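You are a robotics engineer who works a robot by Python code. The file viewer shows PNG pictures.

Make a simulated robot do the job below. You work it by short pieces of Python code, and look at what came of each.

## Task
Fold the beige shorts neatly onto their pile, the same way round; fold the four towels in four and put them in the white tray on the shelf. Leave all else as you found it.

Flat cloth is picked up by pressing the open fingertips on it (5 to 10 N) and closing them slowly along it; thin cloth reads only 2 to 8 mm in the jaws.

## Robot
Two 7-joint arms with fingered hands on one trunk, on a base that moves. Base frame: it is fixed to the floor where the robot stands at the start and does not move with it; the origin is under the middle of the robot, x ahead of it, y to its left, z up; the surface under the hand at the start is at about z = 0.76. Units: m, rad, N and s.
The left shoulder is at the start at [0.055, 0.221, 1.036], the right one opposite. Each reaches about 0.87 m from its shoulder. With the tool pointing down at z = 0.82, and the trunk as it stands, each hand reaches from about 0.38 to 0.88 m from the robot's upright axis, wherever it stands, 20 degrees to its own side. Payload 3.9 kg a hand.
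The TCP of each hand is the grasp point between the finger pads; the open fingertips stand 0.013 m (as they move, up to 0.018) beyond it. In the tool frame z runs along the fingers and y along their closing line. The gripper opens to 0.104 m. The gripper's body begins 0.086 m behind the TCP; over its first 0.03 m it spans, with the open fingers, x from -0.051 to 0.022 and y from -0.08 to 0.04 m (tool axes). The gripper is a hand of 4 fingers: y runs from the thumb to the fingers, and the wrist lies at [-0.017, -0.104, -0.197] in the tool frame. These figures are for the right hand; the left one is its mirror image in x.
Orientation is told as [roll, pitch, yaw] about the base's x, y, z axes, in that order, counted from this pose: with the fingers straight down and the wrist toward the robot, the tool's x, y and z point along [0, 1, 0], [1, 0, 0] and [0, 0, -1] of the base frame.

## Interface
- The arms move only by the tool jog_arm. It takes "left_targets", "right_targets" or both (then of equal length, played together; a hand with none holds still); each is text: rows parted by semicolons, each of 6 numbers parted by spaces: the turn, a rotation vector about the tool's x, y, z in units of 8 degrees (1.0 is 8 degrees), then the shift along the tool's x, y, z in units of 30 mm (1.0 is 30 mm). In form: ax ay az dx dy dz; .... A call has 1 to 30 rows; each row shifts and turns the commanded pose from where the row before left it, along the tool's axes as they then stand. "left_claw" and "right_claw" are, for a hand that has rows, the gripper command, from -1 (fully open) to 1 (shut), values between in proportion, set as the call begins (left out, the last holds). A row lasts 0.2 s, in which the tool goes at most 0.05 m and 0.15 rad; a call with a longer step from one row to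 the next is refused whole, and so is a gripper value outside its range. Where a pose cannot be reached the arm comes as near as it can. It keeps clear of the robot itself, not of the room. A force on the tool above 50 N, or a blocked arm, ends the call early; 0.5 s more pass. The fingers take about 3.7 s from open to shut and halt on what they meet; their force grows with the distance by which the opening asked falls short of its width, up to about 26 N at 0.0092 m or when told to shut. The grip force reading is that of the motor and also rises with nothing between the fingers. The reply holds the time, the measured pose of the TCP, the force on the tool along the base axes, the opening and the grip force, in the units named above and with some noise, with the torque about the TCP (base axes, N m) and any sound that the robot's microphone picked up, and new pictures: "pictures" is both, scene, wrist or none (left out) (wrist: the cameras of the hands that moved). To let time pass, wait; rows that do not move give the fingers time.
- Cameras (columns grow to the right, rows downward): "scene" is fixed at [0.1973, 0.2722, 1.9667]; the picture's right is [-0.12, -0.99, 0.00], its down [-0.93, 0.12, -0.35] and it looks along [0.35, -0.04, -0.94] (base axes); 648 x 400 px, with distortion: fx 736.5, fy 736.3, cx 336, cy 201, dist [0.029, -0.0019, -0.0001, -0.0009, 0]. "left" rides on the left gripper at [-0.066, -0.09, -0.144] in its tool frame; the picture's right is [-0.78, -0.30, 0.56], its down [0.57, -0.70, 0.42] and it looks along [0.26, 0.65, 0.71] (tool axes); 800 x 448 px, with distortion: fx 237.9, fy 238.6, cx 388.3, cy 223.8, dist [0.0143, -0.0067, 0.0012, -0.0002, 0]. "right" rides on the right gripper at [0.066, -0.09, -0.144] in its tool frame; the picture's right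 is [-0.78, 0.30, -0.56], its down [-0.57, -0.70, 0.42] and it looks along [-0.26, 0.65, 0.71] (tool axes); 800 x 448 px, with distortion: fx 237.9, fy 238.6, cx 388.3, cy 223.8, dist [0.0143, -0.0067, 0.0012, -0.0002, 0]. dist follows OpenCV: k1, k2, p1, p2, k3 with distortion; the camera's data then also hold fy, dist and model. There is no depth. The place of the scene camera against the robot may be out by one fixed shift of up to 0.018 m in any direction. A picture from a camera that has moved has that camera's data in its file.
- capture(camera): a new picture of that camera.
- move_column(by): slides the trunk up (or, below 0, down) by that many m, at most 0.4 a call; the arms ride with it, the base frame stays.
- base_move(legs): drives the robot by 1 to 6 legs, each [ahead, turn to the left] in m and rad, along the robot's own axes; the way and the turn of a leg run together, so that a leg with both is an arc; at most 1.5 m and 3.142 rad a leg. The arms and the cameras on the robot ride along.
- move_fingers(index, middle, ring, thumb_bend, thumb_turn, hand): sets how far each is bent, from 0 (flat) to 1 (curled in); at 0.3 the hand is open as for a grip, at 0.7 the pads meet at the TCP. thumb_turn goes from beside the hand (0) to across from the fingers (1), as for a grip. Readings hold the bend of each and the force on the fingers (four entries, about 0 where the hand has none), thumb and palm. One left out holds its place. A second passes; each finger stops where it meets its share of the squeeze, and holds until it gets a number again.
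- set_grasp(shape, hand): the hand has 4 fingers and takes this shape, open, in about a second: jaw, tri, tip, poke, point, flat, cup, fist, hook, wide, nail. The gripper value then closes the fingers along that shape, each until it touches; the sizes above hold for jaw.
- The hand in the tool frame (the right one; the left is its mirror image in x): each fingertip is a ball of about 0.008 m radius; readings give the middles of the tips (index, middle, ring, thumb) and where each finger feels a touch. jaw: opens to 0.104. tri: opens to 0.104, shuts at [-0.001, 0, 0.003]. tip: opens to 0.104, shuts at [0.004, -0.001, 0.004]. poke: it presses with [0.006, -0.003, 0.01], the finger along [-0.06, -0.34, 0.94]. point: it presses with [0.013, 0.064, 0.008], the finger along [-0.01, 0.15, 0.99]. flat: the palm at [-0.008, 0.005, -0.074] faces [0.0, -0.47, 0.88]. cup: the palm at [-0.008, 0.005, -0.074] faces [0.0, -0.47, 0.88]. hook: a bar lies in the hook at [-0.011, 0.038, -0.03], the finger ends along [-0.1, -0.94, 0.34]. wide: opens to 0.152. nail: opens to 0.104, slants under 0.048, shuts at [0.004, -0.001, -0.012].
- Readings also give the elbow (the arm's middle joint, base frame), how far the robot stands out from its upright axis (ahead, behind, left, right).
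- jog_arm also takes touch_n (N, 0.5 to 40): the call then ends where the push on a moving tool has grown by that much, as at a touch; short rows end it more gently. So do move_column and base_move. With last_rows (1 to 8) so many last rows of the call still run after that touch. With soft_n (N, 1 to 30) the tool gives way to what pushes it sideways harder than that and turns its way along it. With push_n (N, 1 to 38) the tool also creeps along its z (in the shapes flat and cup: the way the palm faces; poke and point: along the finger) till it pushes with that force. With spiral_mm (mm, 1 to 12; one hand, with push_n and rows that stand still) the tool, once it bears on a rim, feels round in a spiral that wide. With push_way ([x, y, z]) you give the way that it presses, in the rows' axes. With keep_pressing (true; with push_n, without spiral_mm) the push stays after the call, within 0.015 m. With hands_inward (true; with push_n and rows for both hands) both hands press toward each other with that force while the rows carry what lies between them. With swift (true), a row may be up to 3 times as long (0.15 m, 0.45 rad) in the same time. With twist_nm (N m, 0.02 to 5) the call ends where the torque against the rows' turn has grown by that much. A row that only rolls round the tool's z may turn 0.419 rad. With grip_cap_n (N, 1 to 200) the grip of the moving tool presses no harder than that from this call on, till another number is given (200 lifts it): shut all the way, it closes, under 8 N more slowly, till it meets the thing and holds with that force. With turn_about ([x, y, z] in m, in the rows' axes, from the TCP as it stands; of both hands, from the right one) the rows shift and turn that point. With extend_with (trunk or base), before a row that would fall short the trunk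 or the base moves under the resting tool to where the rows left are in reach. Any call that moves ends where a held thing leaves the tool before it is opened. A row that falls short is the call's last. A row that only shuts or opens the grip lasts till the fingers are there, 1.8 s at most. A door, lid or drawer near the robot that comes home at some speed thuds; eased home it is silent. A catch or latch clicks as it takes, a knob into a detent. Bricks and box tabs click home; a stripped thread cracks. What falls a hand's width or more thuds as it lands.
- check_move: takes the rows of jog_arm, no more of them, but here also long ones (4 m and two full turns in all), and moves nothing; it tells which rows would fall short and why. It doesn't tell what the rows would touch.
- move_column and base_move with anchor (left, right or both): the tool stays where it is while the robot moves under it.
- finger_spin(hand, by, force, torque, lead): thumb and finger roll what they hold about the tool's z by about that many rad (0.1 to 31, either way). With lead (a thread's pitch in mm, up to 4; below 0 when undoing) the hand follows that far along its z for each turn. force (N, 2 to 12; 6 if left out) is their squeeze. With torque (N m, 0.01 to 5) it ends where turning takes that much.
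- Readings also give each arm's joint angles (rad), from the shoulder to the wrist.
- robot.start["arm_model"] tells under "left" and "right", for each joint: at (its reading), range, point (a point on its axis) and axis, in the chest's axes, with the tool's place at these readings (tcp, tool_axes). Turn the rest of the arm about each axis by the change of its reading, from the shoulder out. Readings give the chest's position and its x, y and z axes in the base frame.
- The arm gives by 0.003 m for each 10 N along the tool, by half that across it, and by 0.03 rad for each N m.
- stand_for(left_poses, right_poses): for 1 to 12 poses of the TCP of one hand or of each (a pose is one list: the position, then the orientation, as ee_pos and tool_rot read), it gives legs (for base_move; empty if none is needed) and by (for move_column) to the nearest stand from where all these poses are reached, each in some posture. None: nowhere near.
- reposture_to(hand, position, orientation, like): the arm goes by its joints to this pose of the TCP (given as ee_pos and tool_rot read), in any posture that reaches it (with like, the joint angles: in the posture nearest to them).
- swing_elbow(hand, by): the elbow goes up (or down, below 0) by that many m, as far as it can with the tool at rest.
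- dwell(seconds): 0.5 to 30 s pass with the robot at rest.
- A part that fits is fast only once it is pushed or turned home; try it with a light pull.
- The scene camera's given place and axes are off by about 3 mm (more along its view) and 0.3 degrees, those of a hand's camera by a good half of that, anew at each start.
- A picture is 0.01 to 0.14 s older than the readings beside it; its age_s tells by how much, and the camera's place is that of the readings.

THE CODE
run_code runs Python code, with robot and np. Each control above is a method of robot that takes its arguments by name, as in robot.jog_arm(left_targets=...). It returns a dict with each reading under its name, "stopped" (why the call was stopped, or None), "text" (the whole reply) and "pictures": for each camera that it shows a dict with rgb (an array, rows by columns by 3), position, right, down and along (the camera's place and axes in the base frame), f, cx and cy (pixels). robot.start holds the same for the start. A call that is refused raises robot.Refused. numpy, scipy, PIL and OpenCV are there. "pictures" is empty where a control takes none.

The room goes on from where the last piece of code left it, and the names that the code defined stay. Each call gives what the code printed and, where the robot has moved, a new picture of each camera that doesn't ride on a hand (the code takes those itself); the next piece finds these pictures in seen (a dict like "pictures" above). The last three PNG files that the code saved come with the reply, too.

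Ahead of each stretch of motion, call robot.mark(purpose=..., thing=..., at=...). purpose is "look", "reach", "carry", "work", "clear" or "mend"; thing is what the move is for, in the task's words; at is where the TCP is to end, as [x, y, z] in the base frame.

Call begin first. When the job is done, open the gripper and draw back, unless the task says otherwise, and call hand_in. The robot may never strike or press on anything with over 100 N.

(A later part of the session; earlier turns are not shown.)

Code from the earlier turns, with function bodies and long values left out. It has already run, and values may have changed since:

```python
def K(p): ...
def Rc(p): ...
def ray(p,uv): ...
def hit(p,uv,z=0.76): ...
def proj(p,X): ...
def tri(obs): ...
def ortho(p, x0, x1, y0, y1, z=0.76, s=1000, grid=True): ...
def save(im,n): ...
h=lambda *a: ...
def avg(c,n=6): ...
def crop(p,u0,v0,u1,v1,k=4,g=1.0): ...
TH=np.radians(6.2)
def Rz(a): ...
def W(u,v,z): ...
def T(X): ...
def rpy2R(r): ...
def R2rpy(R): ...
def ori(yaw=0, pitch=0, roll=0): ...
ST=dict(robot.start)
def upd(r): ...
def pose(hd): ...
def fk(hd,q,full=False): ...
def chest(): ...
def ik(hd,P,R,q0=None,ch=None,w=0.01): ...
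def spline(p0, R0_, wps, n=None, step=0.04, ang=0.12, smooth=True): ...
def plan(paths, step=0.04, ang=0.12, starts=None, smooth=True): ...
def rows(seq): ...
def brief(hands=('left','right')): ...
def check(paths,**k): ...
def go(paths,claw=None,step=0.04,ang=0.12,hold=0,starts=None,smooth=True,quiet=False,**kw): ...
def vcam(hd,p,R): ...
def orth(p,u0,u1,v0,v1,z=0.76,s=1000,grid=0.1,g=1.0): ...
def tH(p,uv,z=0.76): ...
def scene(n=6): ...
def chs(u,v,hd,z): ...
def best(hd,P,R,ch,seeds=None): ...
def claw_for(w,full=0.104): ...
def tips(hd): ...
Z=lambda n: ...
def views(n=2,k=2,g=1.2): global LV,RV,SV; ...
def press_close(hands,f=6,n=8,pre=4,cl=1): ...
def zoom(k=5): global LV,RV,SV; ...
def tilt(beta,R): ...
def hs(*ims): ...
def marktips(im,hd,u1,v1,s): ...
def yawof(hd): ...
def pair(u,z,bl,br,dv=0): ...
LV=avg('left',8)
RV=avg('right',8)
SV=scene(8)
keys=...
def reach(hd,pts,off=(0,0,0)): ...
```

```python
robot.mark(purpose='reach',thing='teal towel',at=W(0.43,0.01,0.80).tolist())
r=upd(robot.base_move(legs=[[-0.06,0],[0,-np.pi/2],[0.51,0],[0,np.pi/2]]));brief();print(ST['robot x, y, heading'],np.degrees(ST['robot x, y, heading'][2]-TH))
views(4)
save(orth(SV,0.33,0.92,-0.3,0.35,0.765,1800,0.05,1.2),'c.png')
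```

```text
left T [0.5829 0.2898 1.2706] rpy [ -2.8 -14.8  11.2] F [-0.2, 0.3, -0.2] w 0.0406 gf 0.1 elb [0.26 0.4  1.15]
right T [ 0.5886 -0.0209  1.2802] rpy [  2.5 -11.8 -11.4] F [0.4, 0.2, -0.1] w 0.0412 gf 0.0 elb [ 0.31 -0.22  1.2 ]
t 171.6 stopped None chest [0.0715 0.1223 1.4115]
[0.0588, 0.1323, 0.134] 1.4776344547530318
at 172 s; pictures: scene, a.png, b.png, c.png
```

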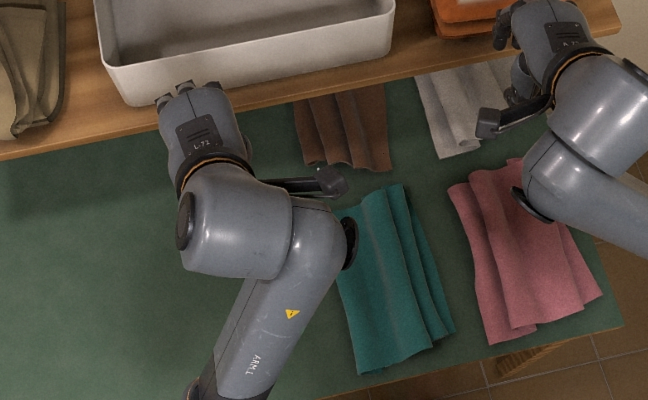

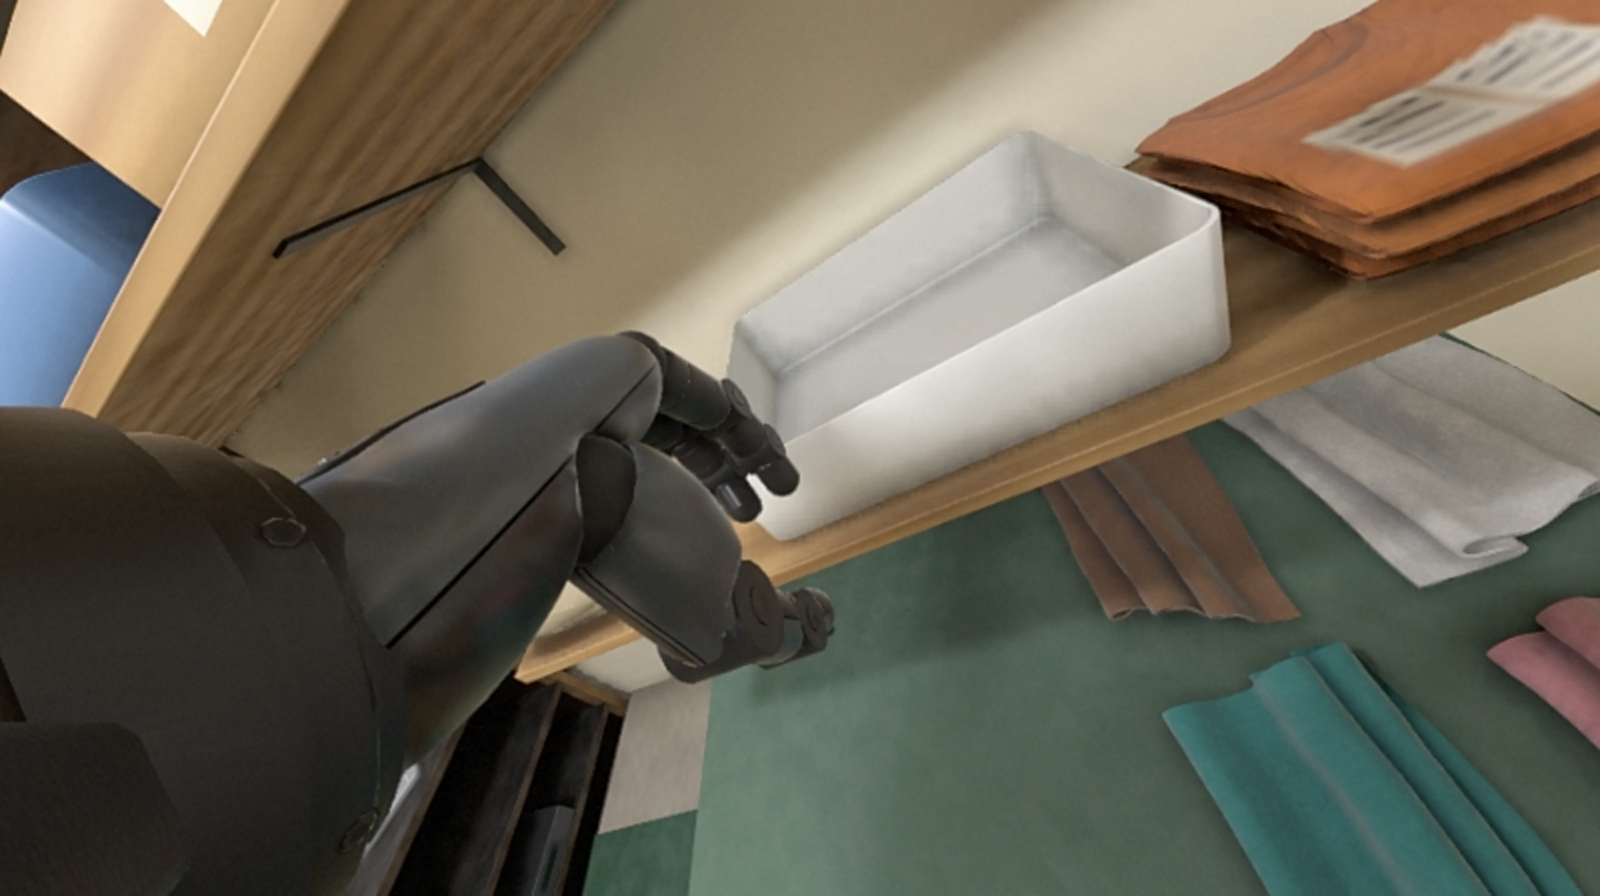

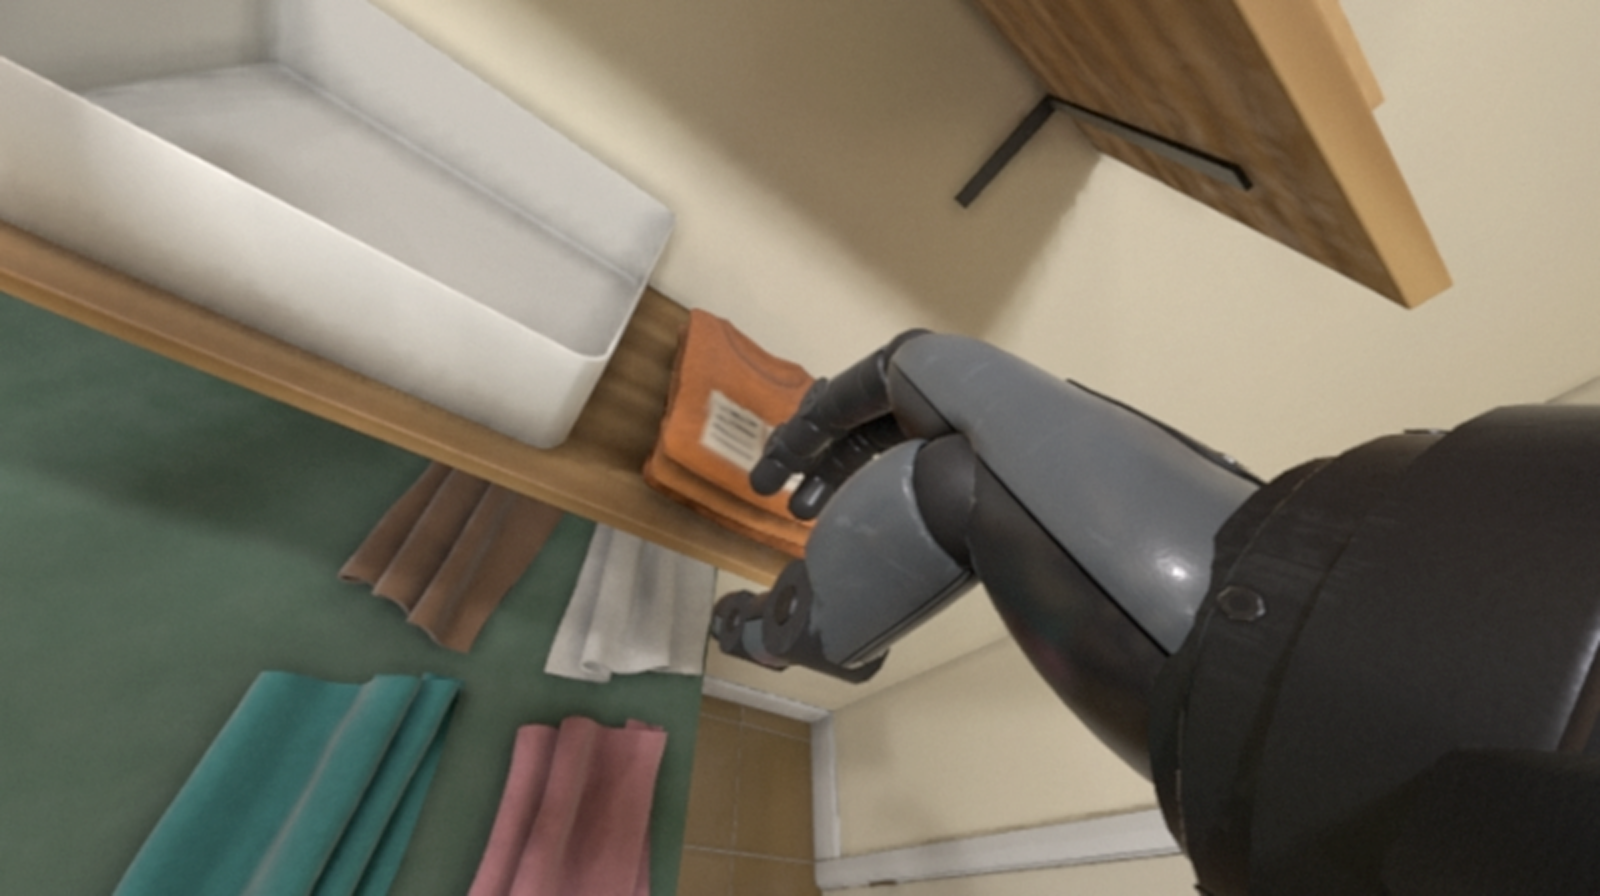

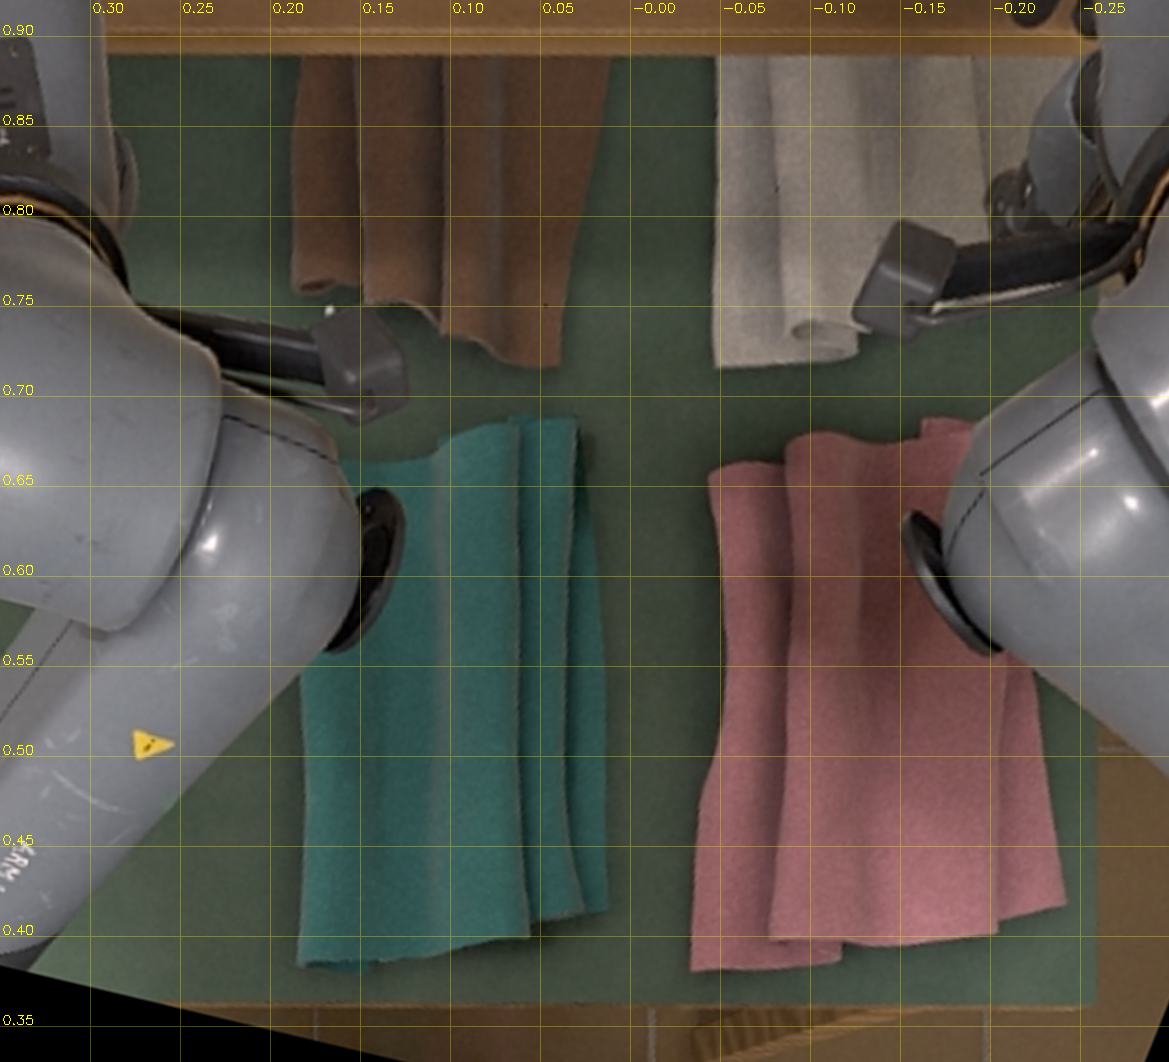

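```python
for n,a,b in [('rim back-right',h(1025,131),h(672,213)),('rim front-right',h(1217,207),h(603,356)),('floor back-left',h(777,372),h(272,62)),('floor back-right',h(1038,220),h(640,283)),('foot front-right',h(1222,356),h(552,447)),('brown corner',h(1300,617),h(468,653)),('white corner',h(1421,588),h(544,672))]:
    X,e=tri([(LV,a),(RV,b)]);print(n,T(X).round(3),np.round(e,3))
print('scene rim',tH(SV,[(110,67),(390,12)],1.19))
TRAY0=(LV,RV,SV)
robot.mark(purpose='reach',thing='teal towel',at=W(0.42,0.005,0.83).tolist())
r=upd(robot.move_column(by=-0.12))
wp={'left':[(W(0.53,0.28,1.0),ori(-5,5)),(W(0.45,0.27,0.86),ori(-15,0))],'right':[(W(0.51,-0.02,1.0),ori(-5,5)),(W(0.42,-0.005,0.825),ori(0,0))]}
r=check(wp)
if 'every row' in r['text']:
    r=go(wp,claw={'left':claw_for(0.045),'right':claw_for(0.045)})
    views(6)
```

```text
rim back-right [1.003 0.062 1.2  ] [0.001 0.001]
rim front-right [0.747 0.06  1.197] [0.001 0.001]
floor back-left [1.012 0.406 1.111] [0.002 0.002]
floor back-right [1.062 0.059 1.08 ] [0.001 0.001]
foot front-right [0.754 0.062 1.086] [0. 0.]
brown corner [0.717 0.04  0.742] [0.002 0.002]
white corner [ 0.712 -0.045  0.753] [0.002 0.002]
scene rim [[0.7558 0.4115 1.19  ]
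 [0.7541 0.0633 1.19  ]]
10 rows: every row is in reach
left fingertips at the last pose, as now bent (base frame): [[0.443, 0.304, 0.855], [0.446, 0.324, 0.856], [0.45, 0.344, 0.859], [0.389, 0.322, 0.857]]
right fingertips at the last pose, as now bent (base frame): [[0.443, 0.052, 0.821], [0.446, 0.032, 0.822], [0.448, 0.011, 0.824], [0.388, 0.037, 0.822]]
left T [0.4492 0.2695 0.8598] rpy [  0.2   0.1 -15.1] F [0.0, 0.2, 0.2] w 0.0452 gf 0.0 elb [0.04 0.45 1.04]
right T [ 0.4189 -0.0049  0.8246] rpy [-0.1 -0.2  0.1] F [0.3, -0.2, -0.2] w 0.0444 gf 0.0 elb [ 0.08 -0.27  1.07]
t 176.1 stopped None chest [0.0707 0.1226 1.291 ]
at 176 s; pictures: scene, a.png, b.png
```

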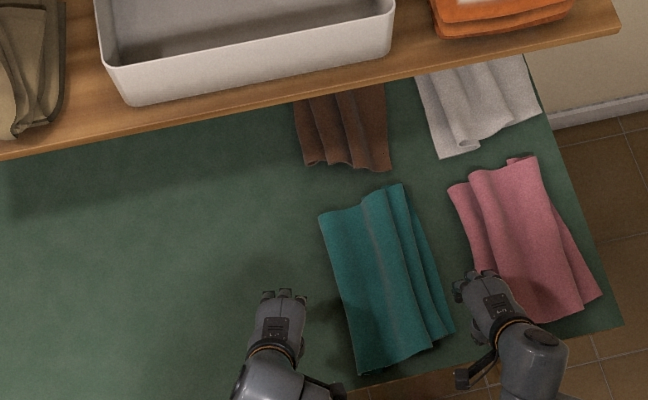

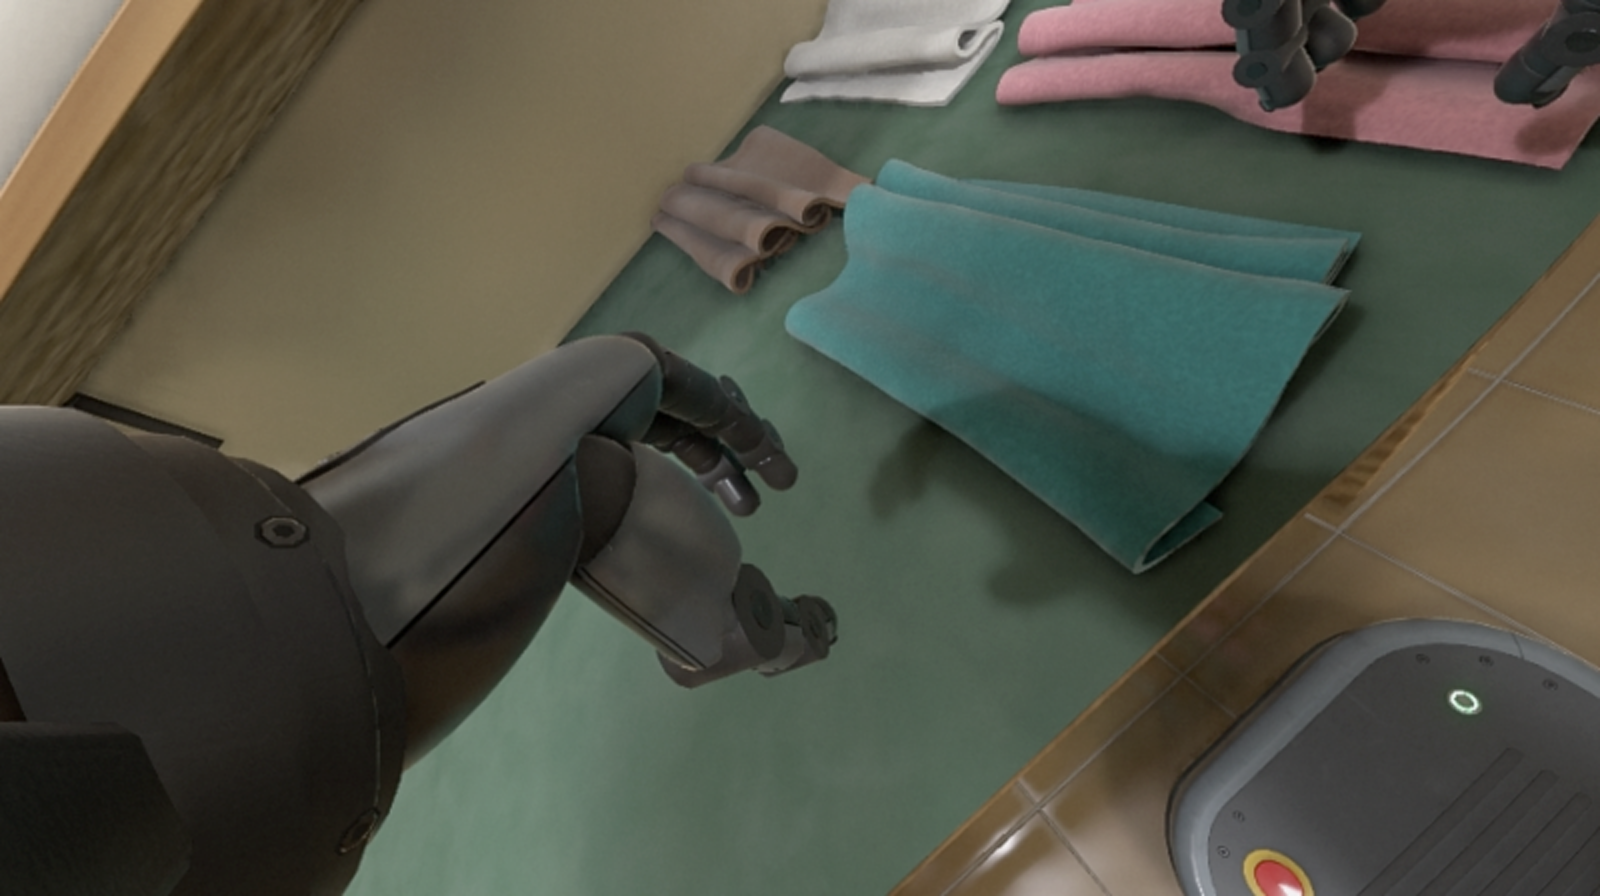

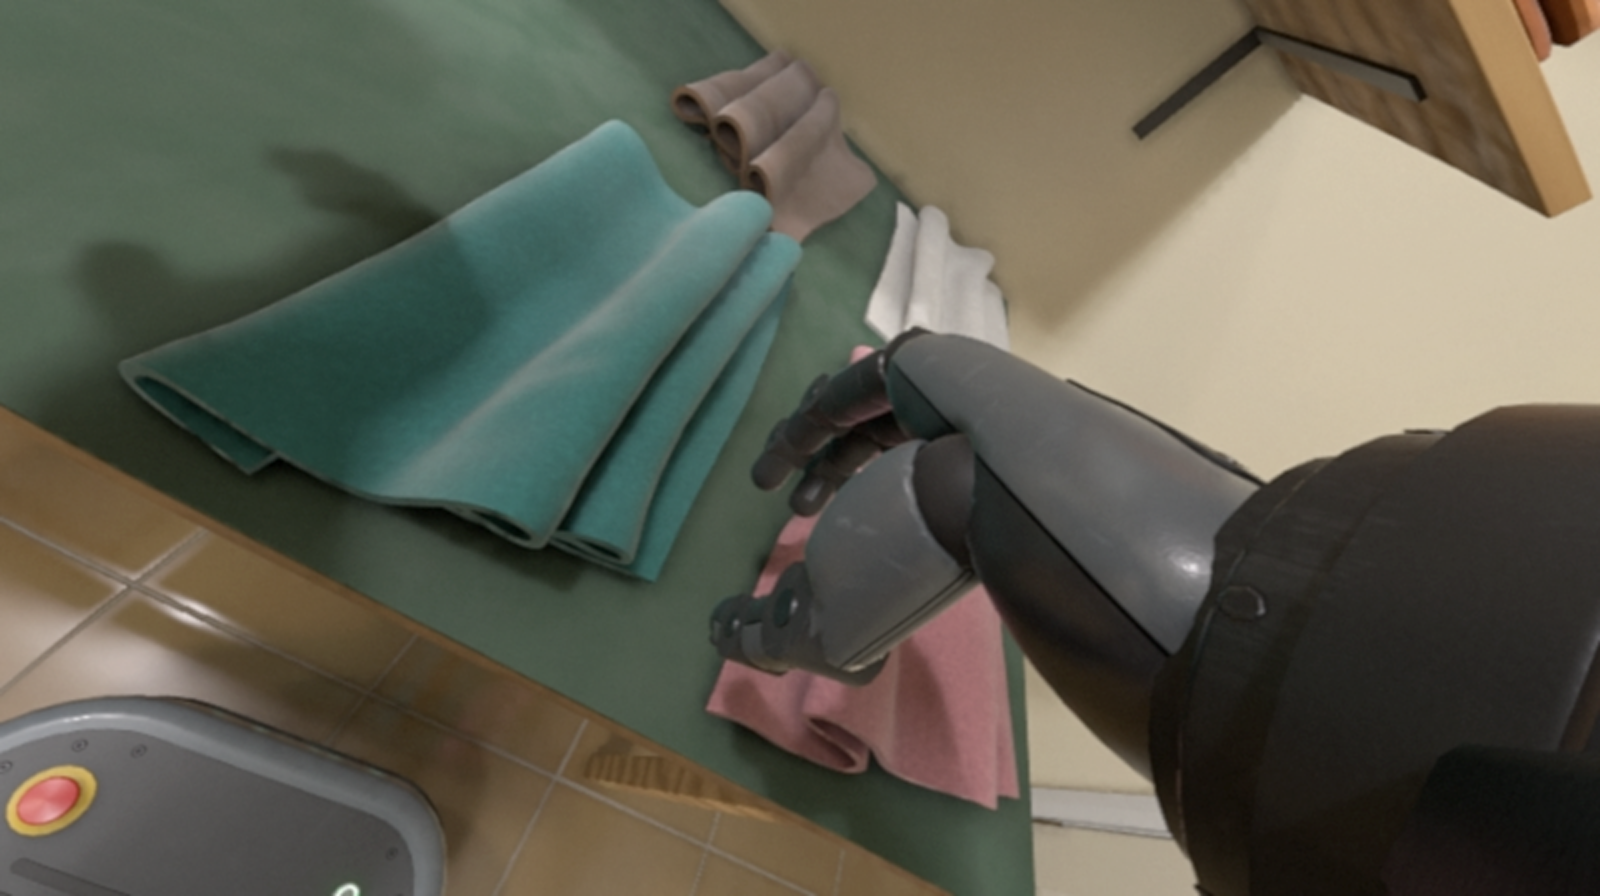

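```python
print('corner',T(tri([(LV,h(1360,233)),(RV,h(655,581))])[0]),tH(RV,h(655,581),0.761),tH(SV,(455.5,332),0.761))
print('pleat2',T(tri([(LV,h(1347,240)),(RV,h(634,560))])[0]))
print('pleat1',T(tri([(LV,h(1349,291)),(RV,h(541,544))])[0]))
print('left fold',T(tri([(LV,h(1137,572)),(RV,h(121,367))])[0]),'tuck corner',T(tri([(LV,h(1221,517)),(RV,h(249,473))])[0]))
print('pink NL',T(tri([(LV,h(1562,168)),(RV,h(707,709))])[0]))
save(hs(orth(RV,0.36,0.56,-0.08,0.1,0.761,4000,0.02,1.2),orth(RV,0.36,0.56,-0.08,0.1,0.769,4000,0.02,1.2)),'c.png')
```

```text
corner [0.4131 0.0116 0.7551] [0.4101 0.0132 0.761 ] [0.4138 0.0122 0.761 ]
pleat2 [0.4112 0.027  0.7678]
pleat1 [0.3933 0.0616 0.7837]
left fold [0.3805 0.1873 0.7703] tuck corner [0.3755 0.1484 0.7572]
pink NL [ 0.3774 -0.036   0.7529]
at 176 s; pictures: c.png
```

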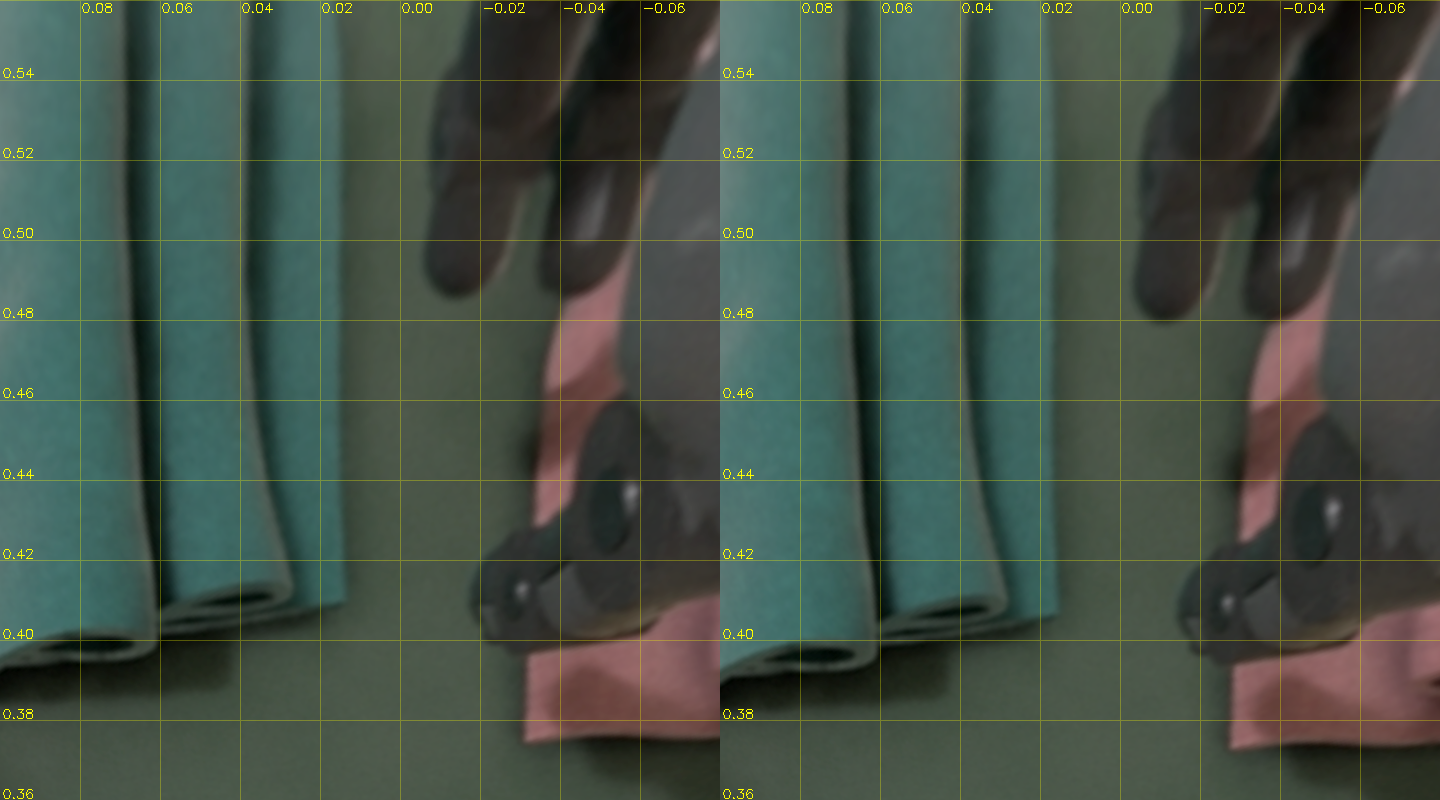

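```python
def place_tip(hd,i,uv,z,R):
    t=R@np.array(ST[hd+'_fingertips'][i]);p=W(uv[0],uv[1],z)-t;p[2]=z;return p
R=ori(18,2);P=place_tip('right',0,(0.443,0.0245),0.777,R);print(T(P))
robot.mark(purpose='reach',thing='teal towel',at=P.tolist())
r=go({'right':[(P+W(0,-0.003,0.015),R),(P,R)]},step=0.018)
r=press_close(['right'],f=6,n=5,pre=4)
zoom()
```

```text
[0.4173 0.0062 0.777 ]
right T [0.4176 0.0063 0.7769] rpy [-0.1 -1.9 17.7] F [0.0, 0.1, -0.1] w 0.0444 gf 0.0 elb [ 0.1  -0.29  1.08]
t 177.4 stopped None chest [0.0712 0.1227 1.2912]
right T [0.4183 0.0065 0.772 ] rpy [-0.1 -2.  17.7] F [-0.1, -1.4, 6.7] w 0.0447 gf 0.0 elb [ 0.1  -0.29  1.08]
t 178.3 stopped None chest [0.0704 0.1227 1.2914]
right T [0.419  0.0065 0.7728] rpy [ 0.3 -2.1 17.7] F [1.9, 0.1, 4.0] w 0.0 gf 26.6 elb [ 0.1  -0.29  1.08]
t 183.2 stopped None chest [0.0711 0.1227 1.2912]
right [[0.422, 0.015, 0.768], [0.424, -0.004, 0.767], [0.429, -0.02, 0.772], [0.419, 0.005, 0.769]]
at 184 s; pictures: scene, a.png, b.png
```

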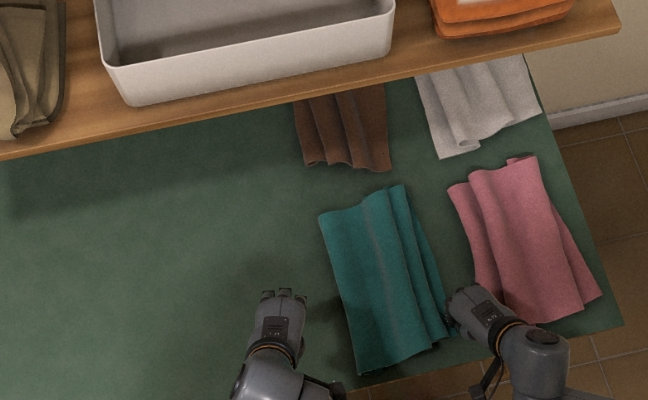

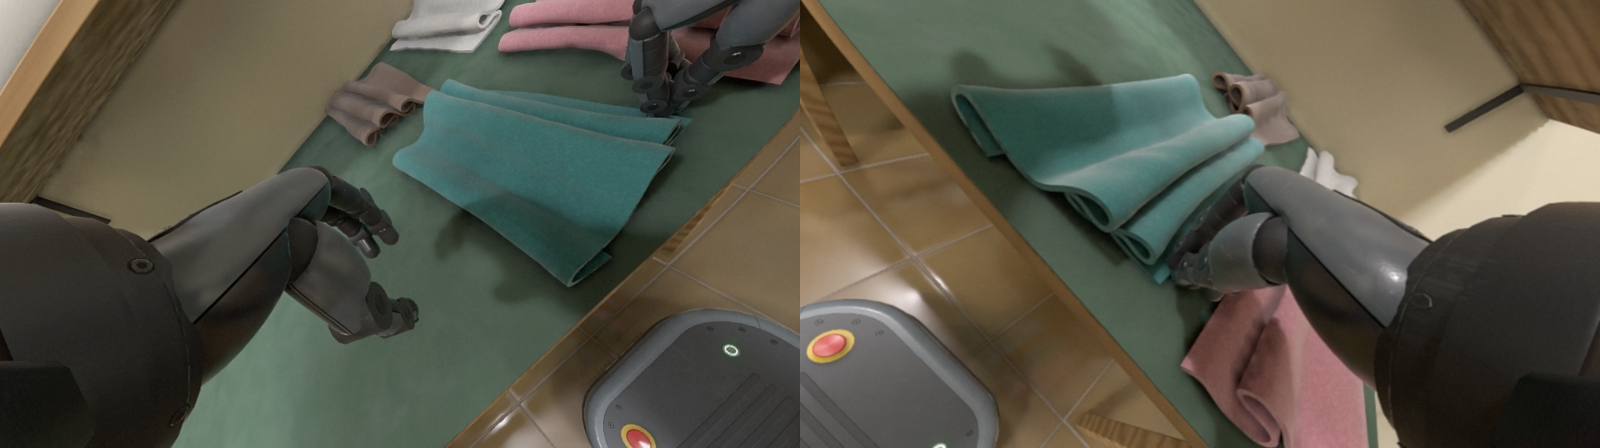

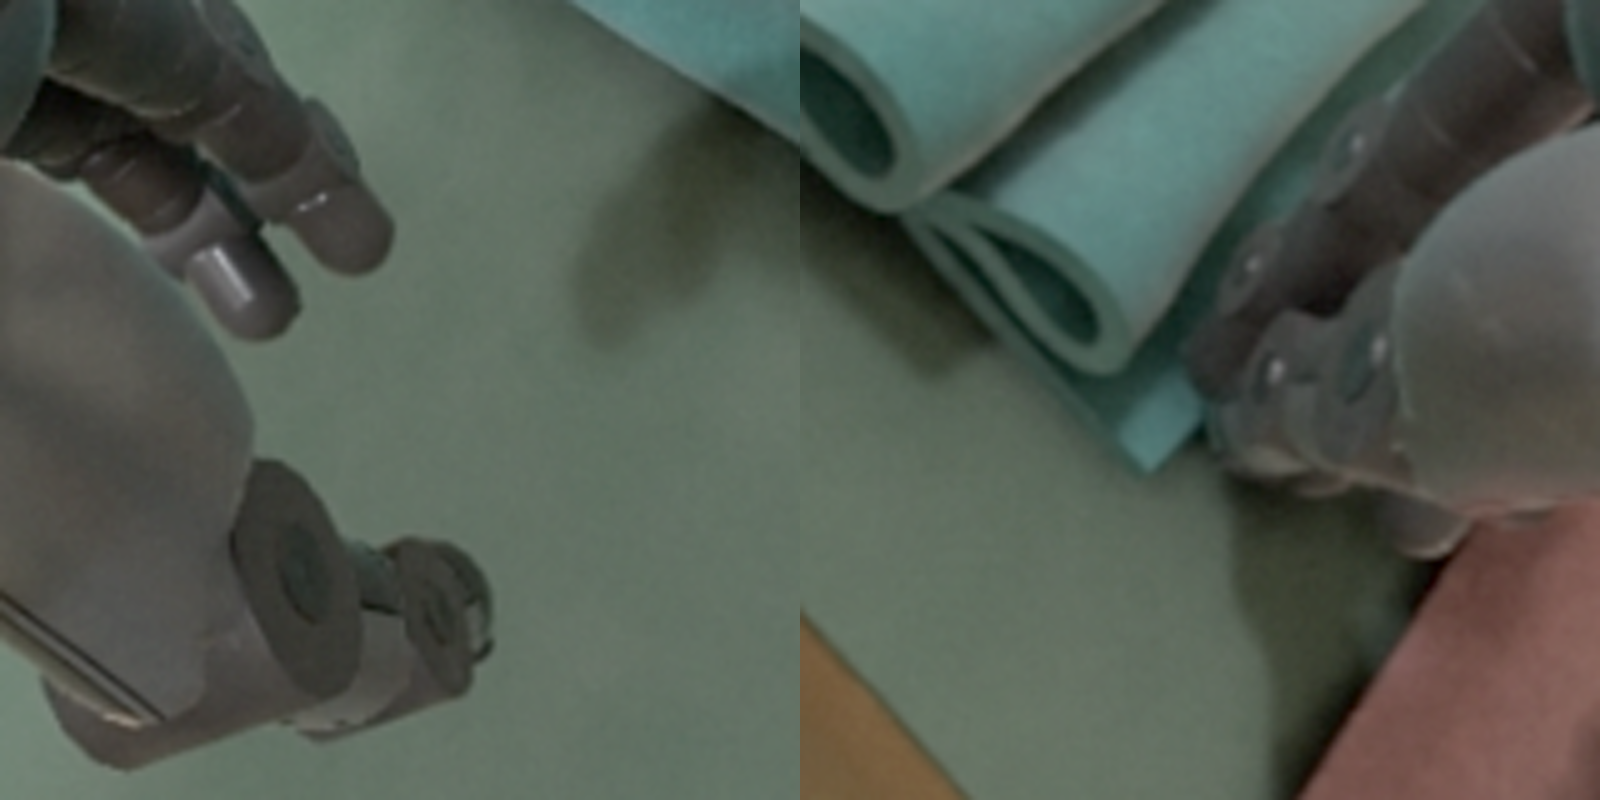

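```python
robot.mark(purpose='mend',thing='teal towel',at=W(0.45,0.172,0.775).tolist())
RLs=ori(-80,2)
wp={'left':[(W(0.452,0.19,0.81),ori(-65,1)),(W(0.452,0.174,0.780),RLs)],'right':[(W(0.42,0.0,0.80),ori(15,1)),(W(0.42,-0.02,0.825),ori(10,0))]}
r=check(wp)
r=go(wp,claw={'left':claw_for(0.05),'right':claw_for(0.06)},step=0.02)
r=press_close(['left'],f=6,n=5,pre=4)
zoom()
```

```text
10 rows: every row is in reach
left fingertips at the last pose, as now bent (base frame): [[0.43, 0.191, 0.777], [0.45, 0.196, 0.777], [0.47, 0.202, 0.781], [0.422, 0.252, 0.777]]
right fingertips at the last pose, as now bent (base frame): [[0.422, 0.033, 0.817], [0.423, 0.015, 0.818], [0.427, -0.003, 0.823], [0.418, 0.024, 0.819]]
left T [0.452  0.174  0.7798] rpy [  0.   -2.  -79.7] F [-0.3, 0.4, -0.2] w 0.049 gf 0.0 elb [0.2  0.52 1.06]
right T [ 0.4191 -0.0196  0.8224] rpy [-0.3  0.2 10.2] F [0.4, -0.4, -0.1] w 0.0597 gf 0.2 elb [ 0.09 -0.31  1.09]
t 188.0 stopped None chest [0.0712 0.1227 1.2912]
left T [0.4521 0.1732 0.772 ] rpy [  0.1  -2.3 -79.7] F [-1.1, 1.2, 4.4] w 0.0496 gf 0.0 elb [0.2  0.52 1.06]
t 189.3 stopped None chest [0.0708 0.1228 1.2913]
left T [0.4529 0.1709 0.7726] rpy [  0.1  -2.5 -79.7] F [0.3, -3.3, 4.9] w 0.0096 gf 26.0 elb [0.2  0.52 1.06]
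t 193.3 stopped None chest [0.0708 0.1222 1.2912]
left [[0.449, 0.151, 0.77], [0.468, 0.151, 0.771], [0.485, 0.164, 0.775], [0.455, 0.167, 0.773]]
at 193 s; pictures: scene, a.png, b.png
```

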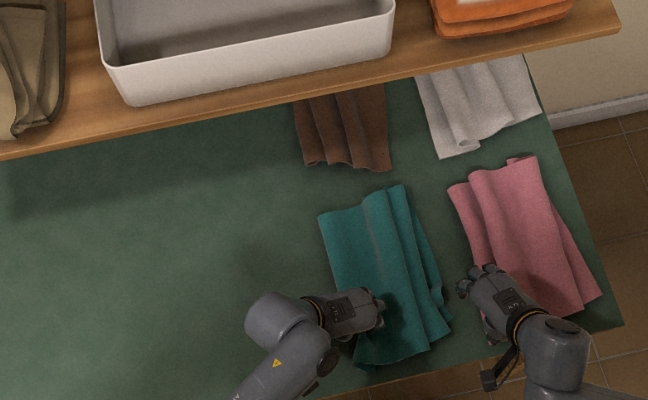

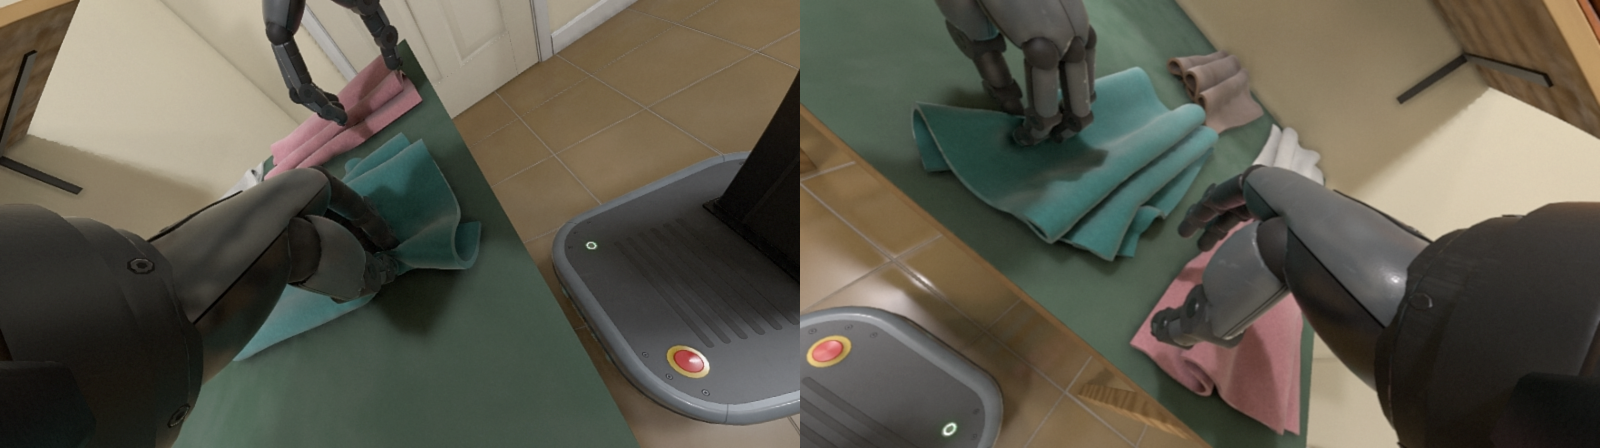

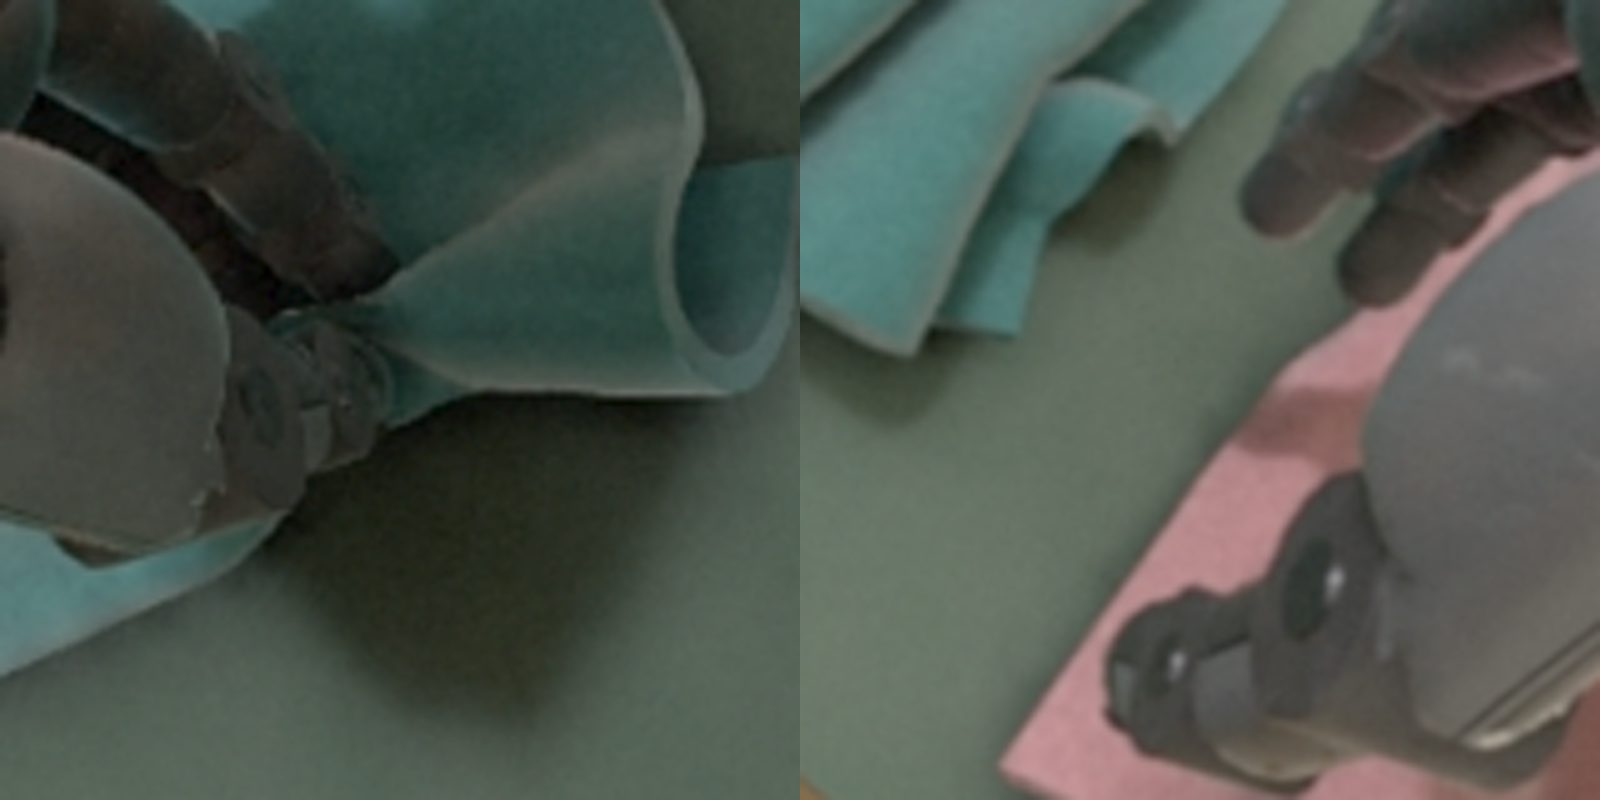

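```python
brief(['left','right'])
views(4)
save(orth(SV,0.33,1.05,-0.32,0.55,0.762,1100,0.05,1.0),'c.png')
```

```text
left T [0.4529 0.1709 0.7726] rpy [  0.1  -2.5 -79.7] F [0.3, -3.3, 4.9] w 0.0096 gf 26.0 elb [0.2  0.52 1.06]
right T [ 0.4189 -0.0201  0.8223] rpy [-0.3  0.2 10.2] F [0.4, -0.4, 0.0] w 0.0597 gf 0.0 elb [ 0.09 -0.31  1.09]
t 193.3 stopped None chest [0.0708 0.1222 1.2912]
at 193 s; pictures: a.png, b.png, c.png
```

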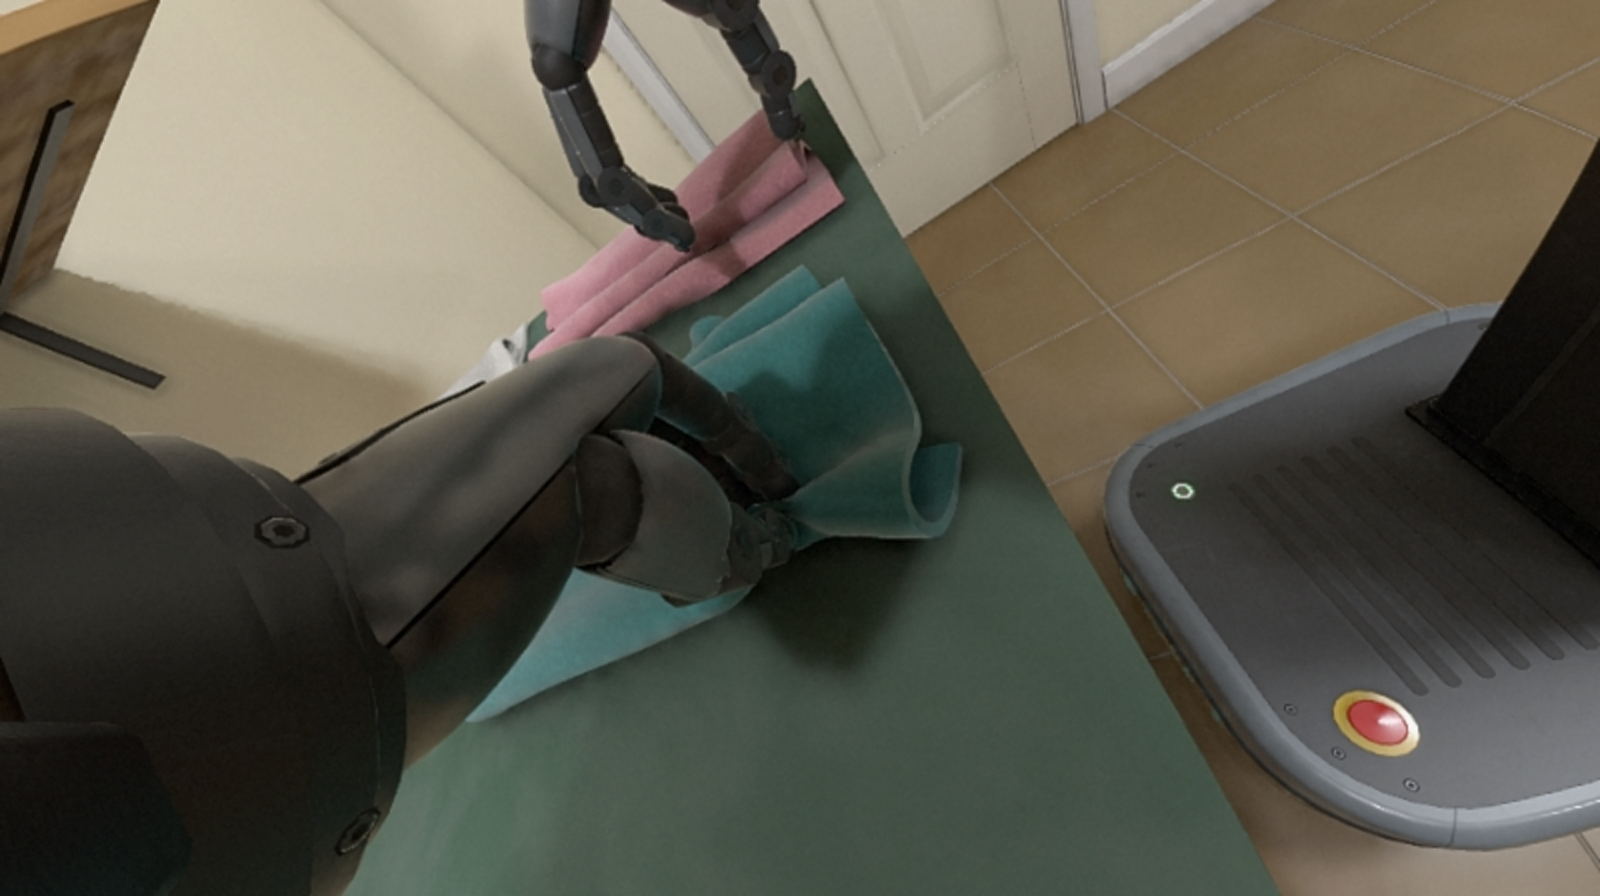

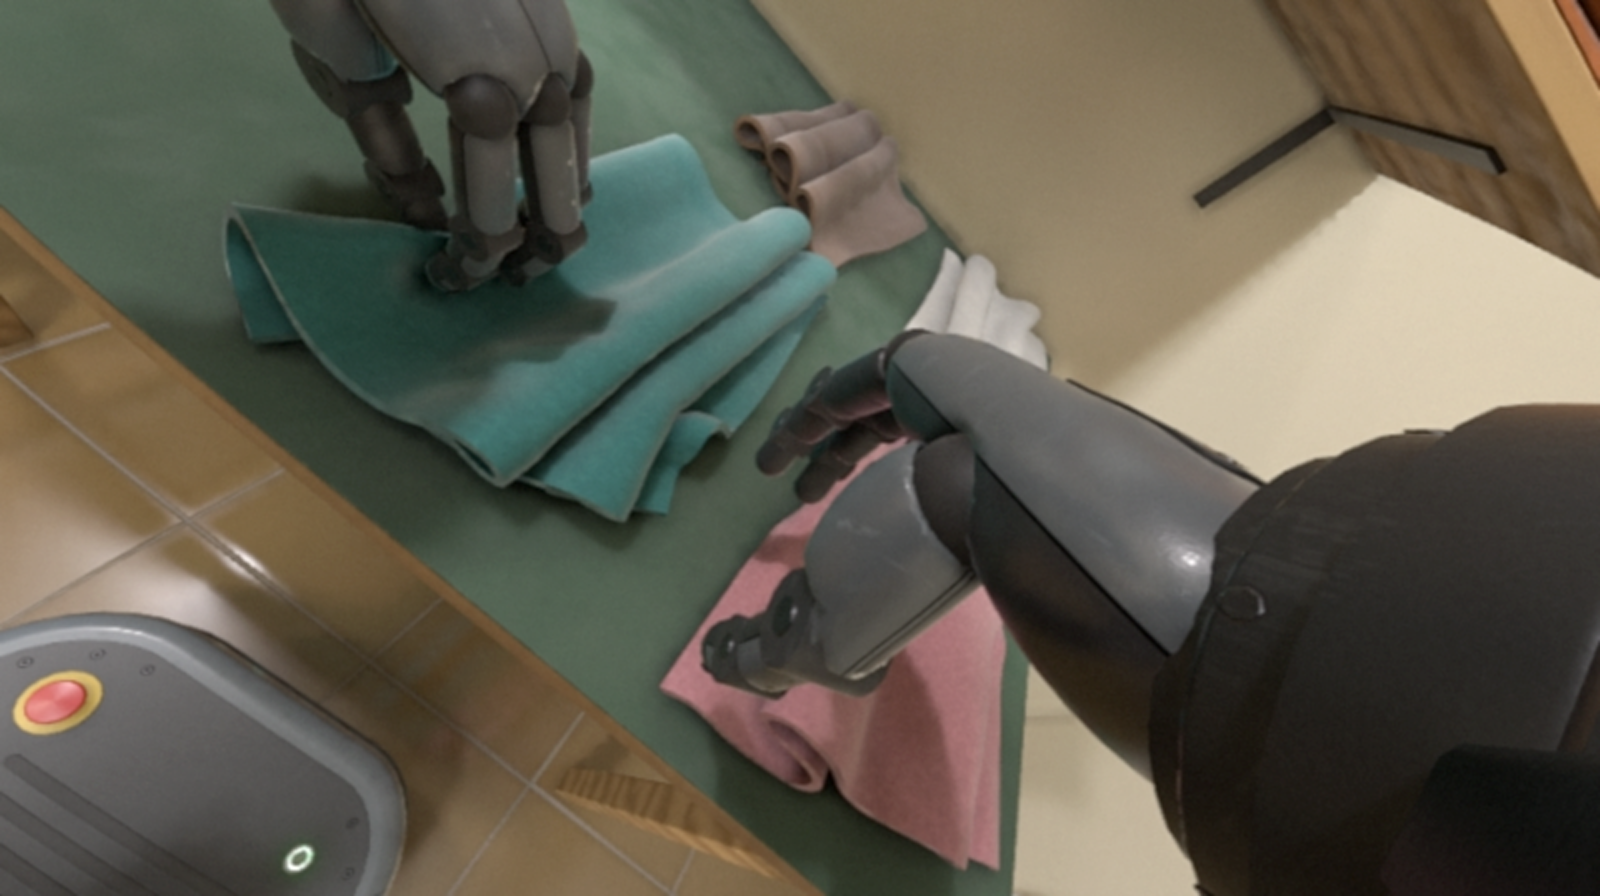

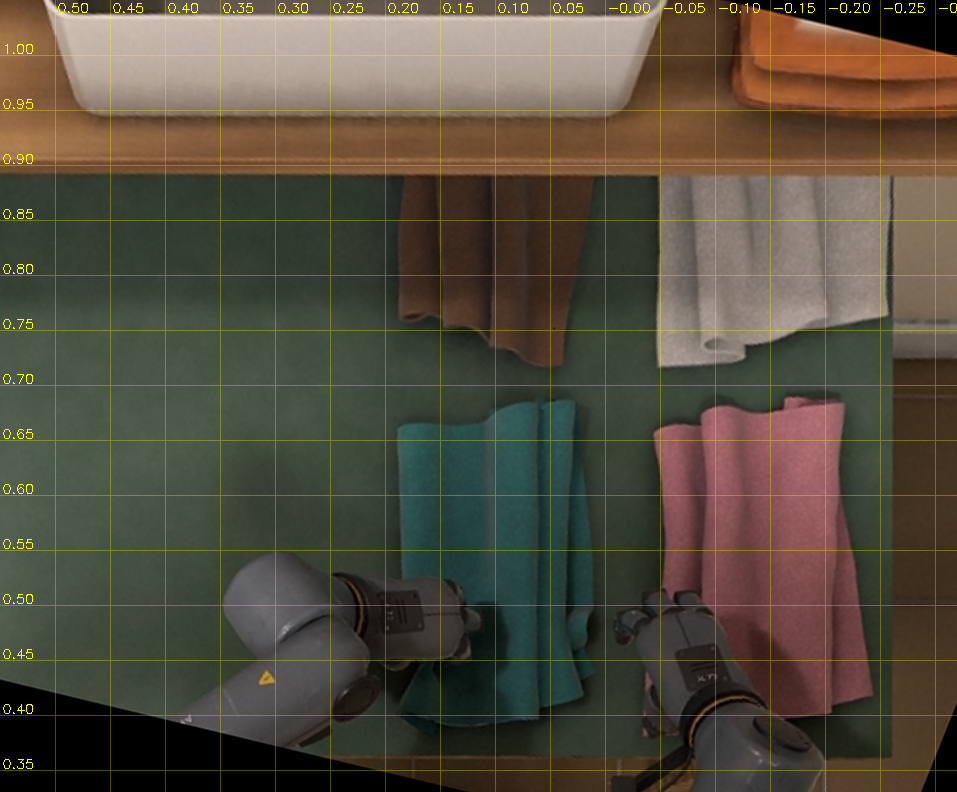

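```python
robot.mark(purpose='work',thing='teal towel',at=W(0.47,0.37,0.795).tolist())
R=ori(-80,2)
P={'left':[(W(0.455,0.19,0.795),R),(W(0.465,0.28,0.80),R),(W(0.47,0.37,0.795),R)]}
check(P,step=0.025)
go(P,step=0.025)
views(4)
save(orth(SV,0.33,0.95,-0.32,0.55,0.762,1100,0.05,1.2),'c.png')
```

```text
9 rows: every row is in reach
left fingertips at the last pose, as now bent (base frame): [[0.425, 0.401, 0.79], [0.444, 0.402, 0.791], [0.46, 0.418, 0.795], [0.429, 0.418, 0.794]]
left T [0.4701 0.3721 0.7935] rpy [  0.1  -1.5 -80.1] F [0.0, -0.6, -0.2] w 0.0093 gf 25.7 elb [0.18 0.6  1.15]
t 195.5 stopped None chest [0.0712 0.1229 1.2912]
at 196 s; pictures: scene, a.png, b.png, c.png
```

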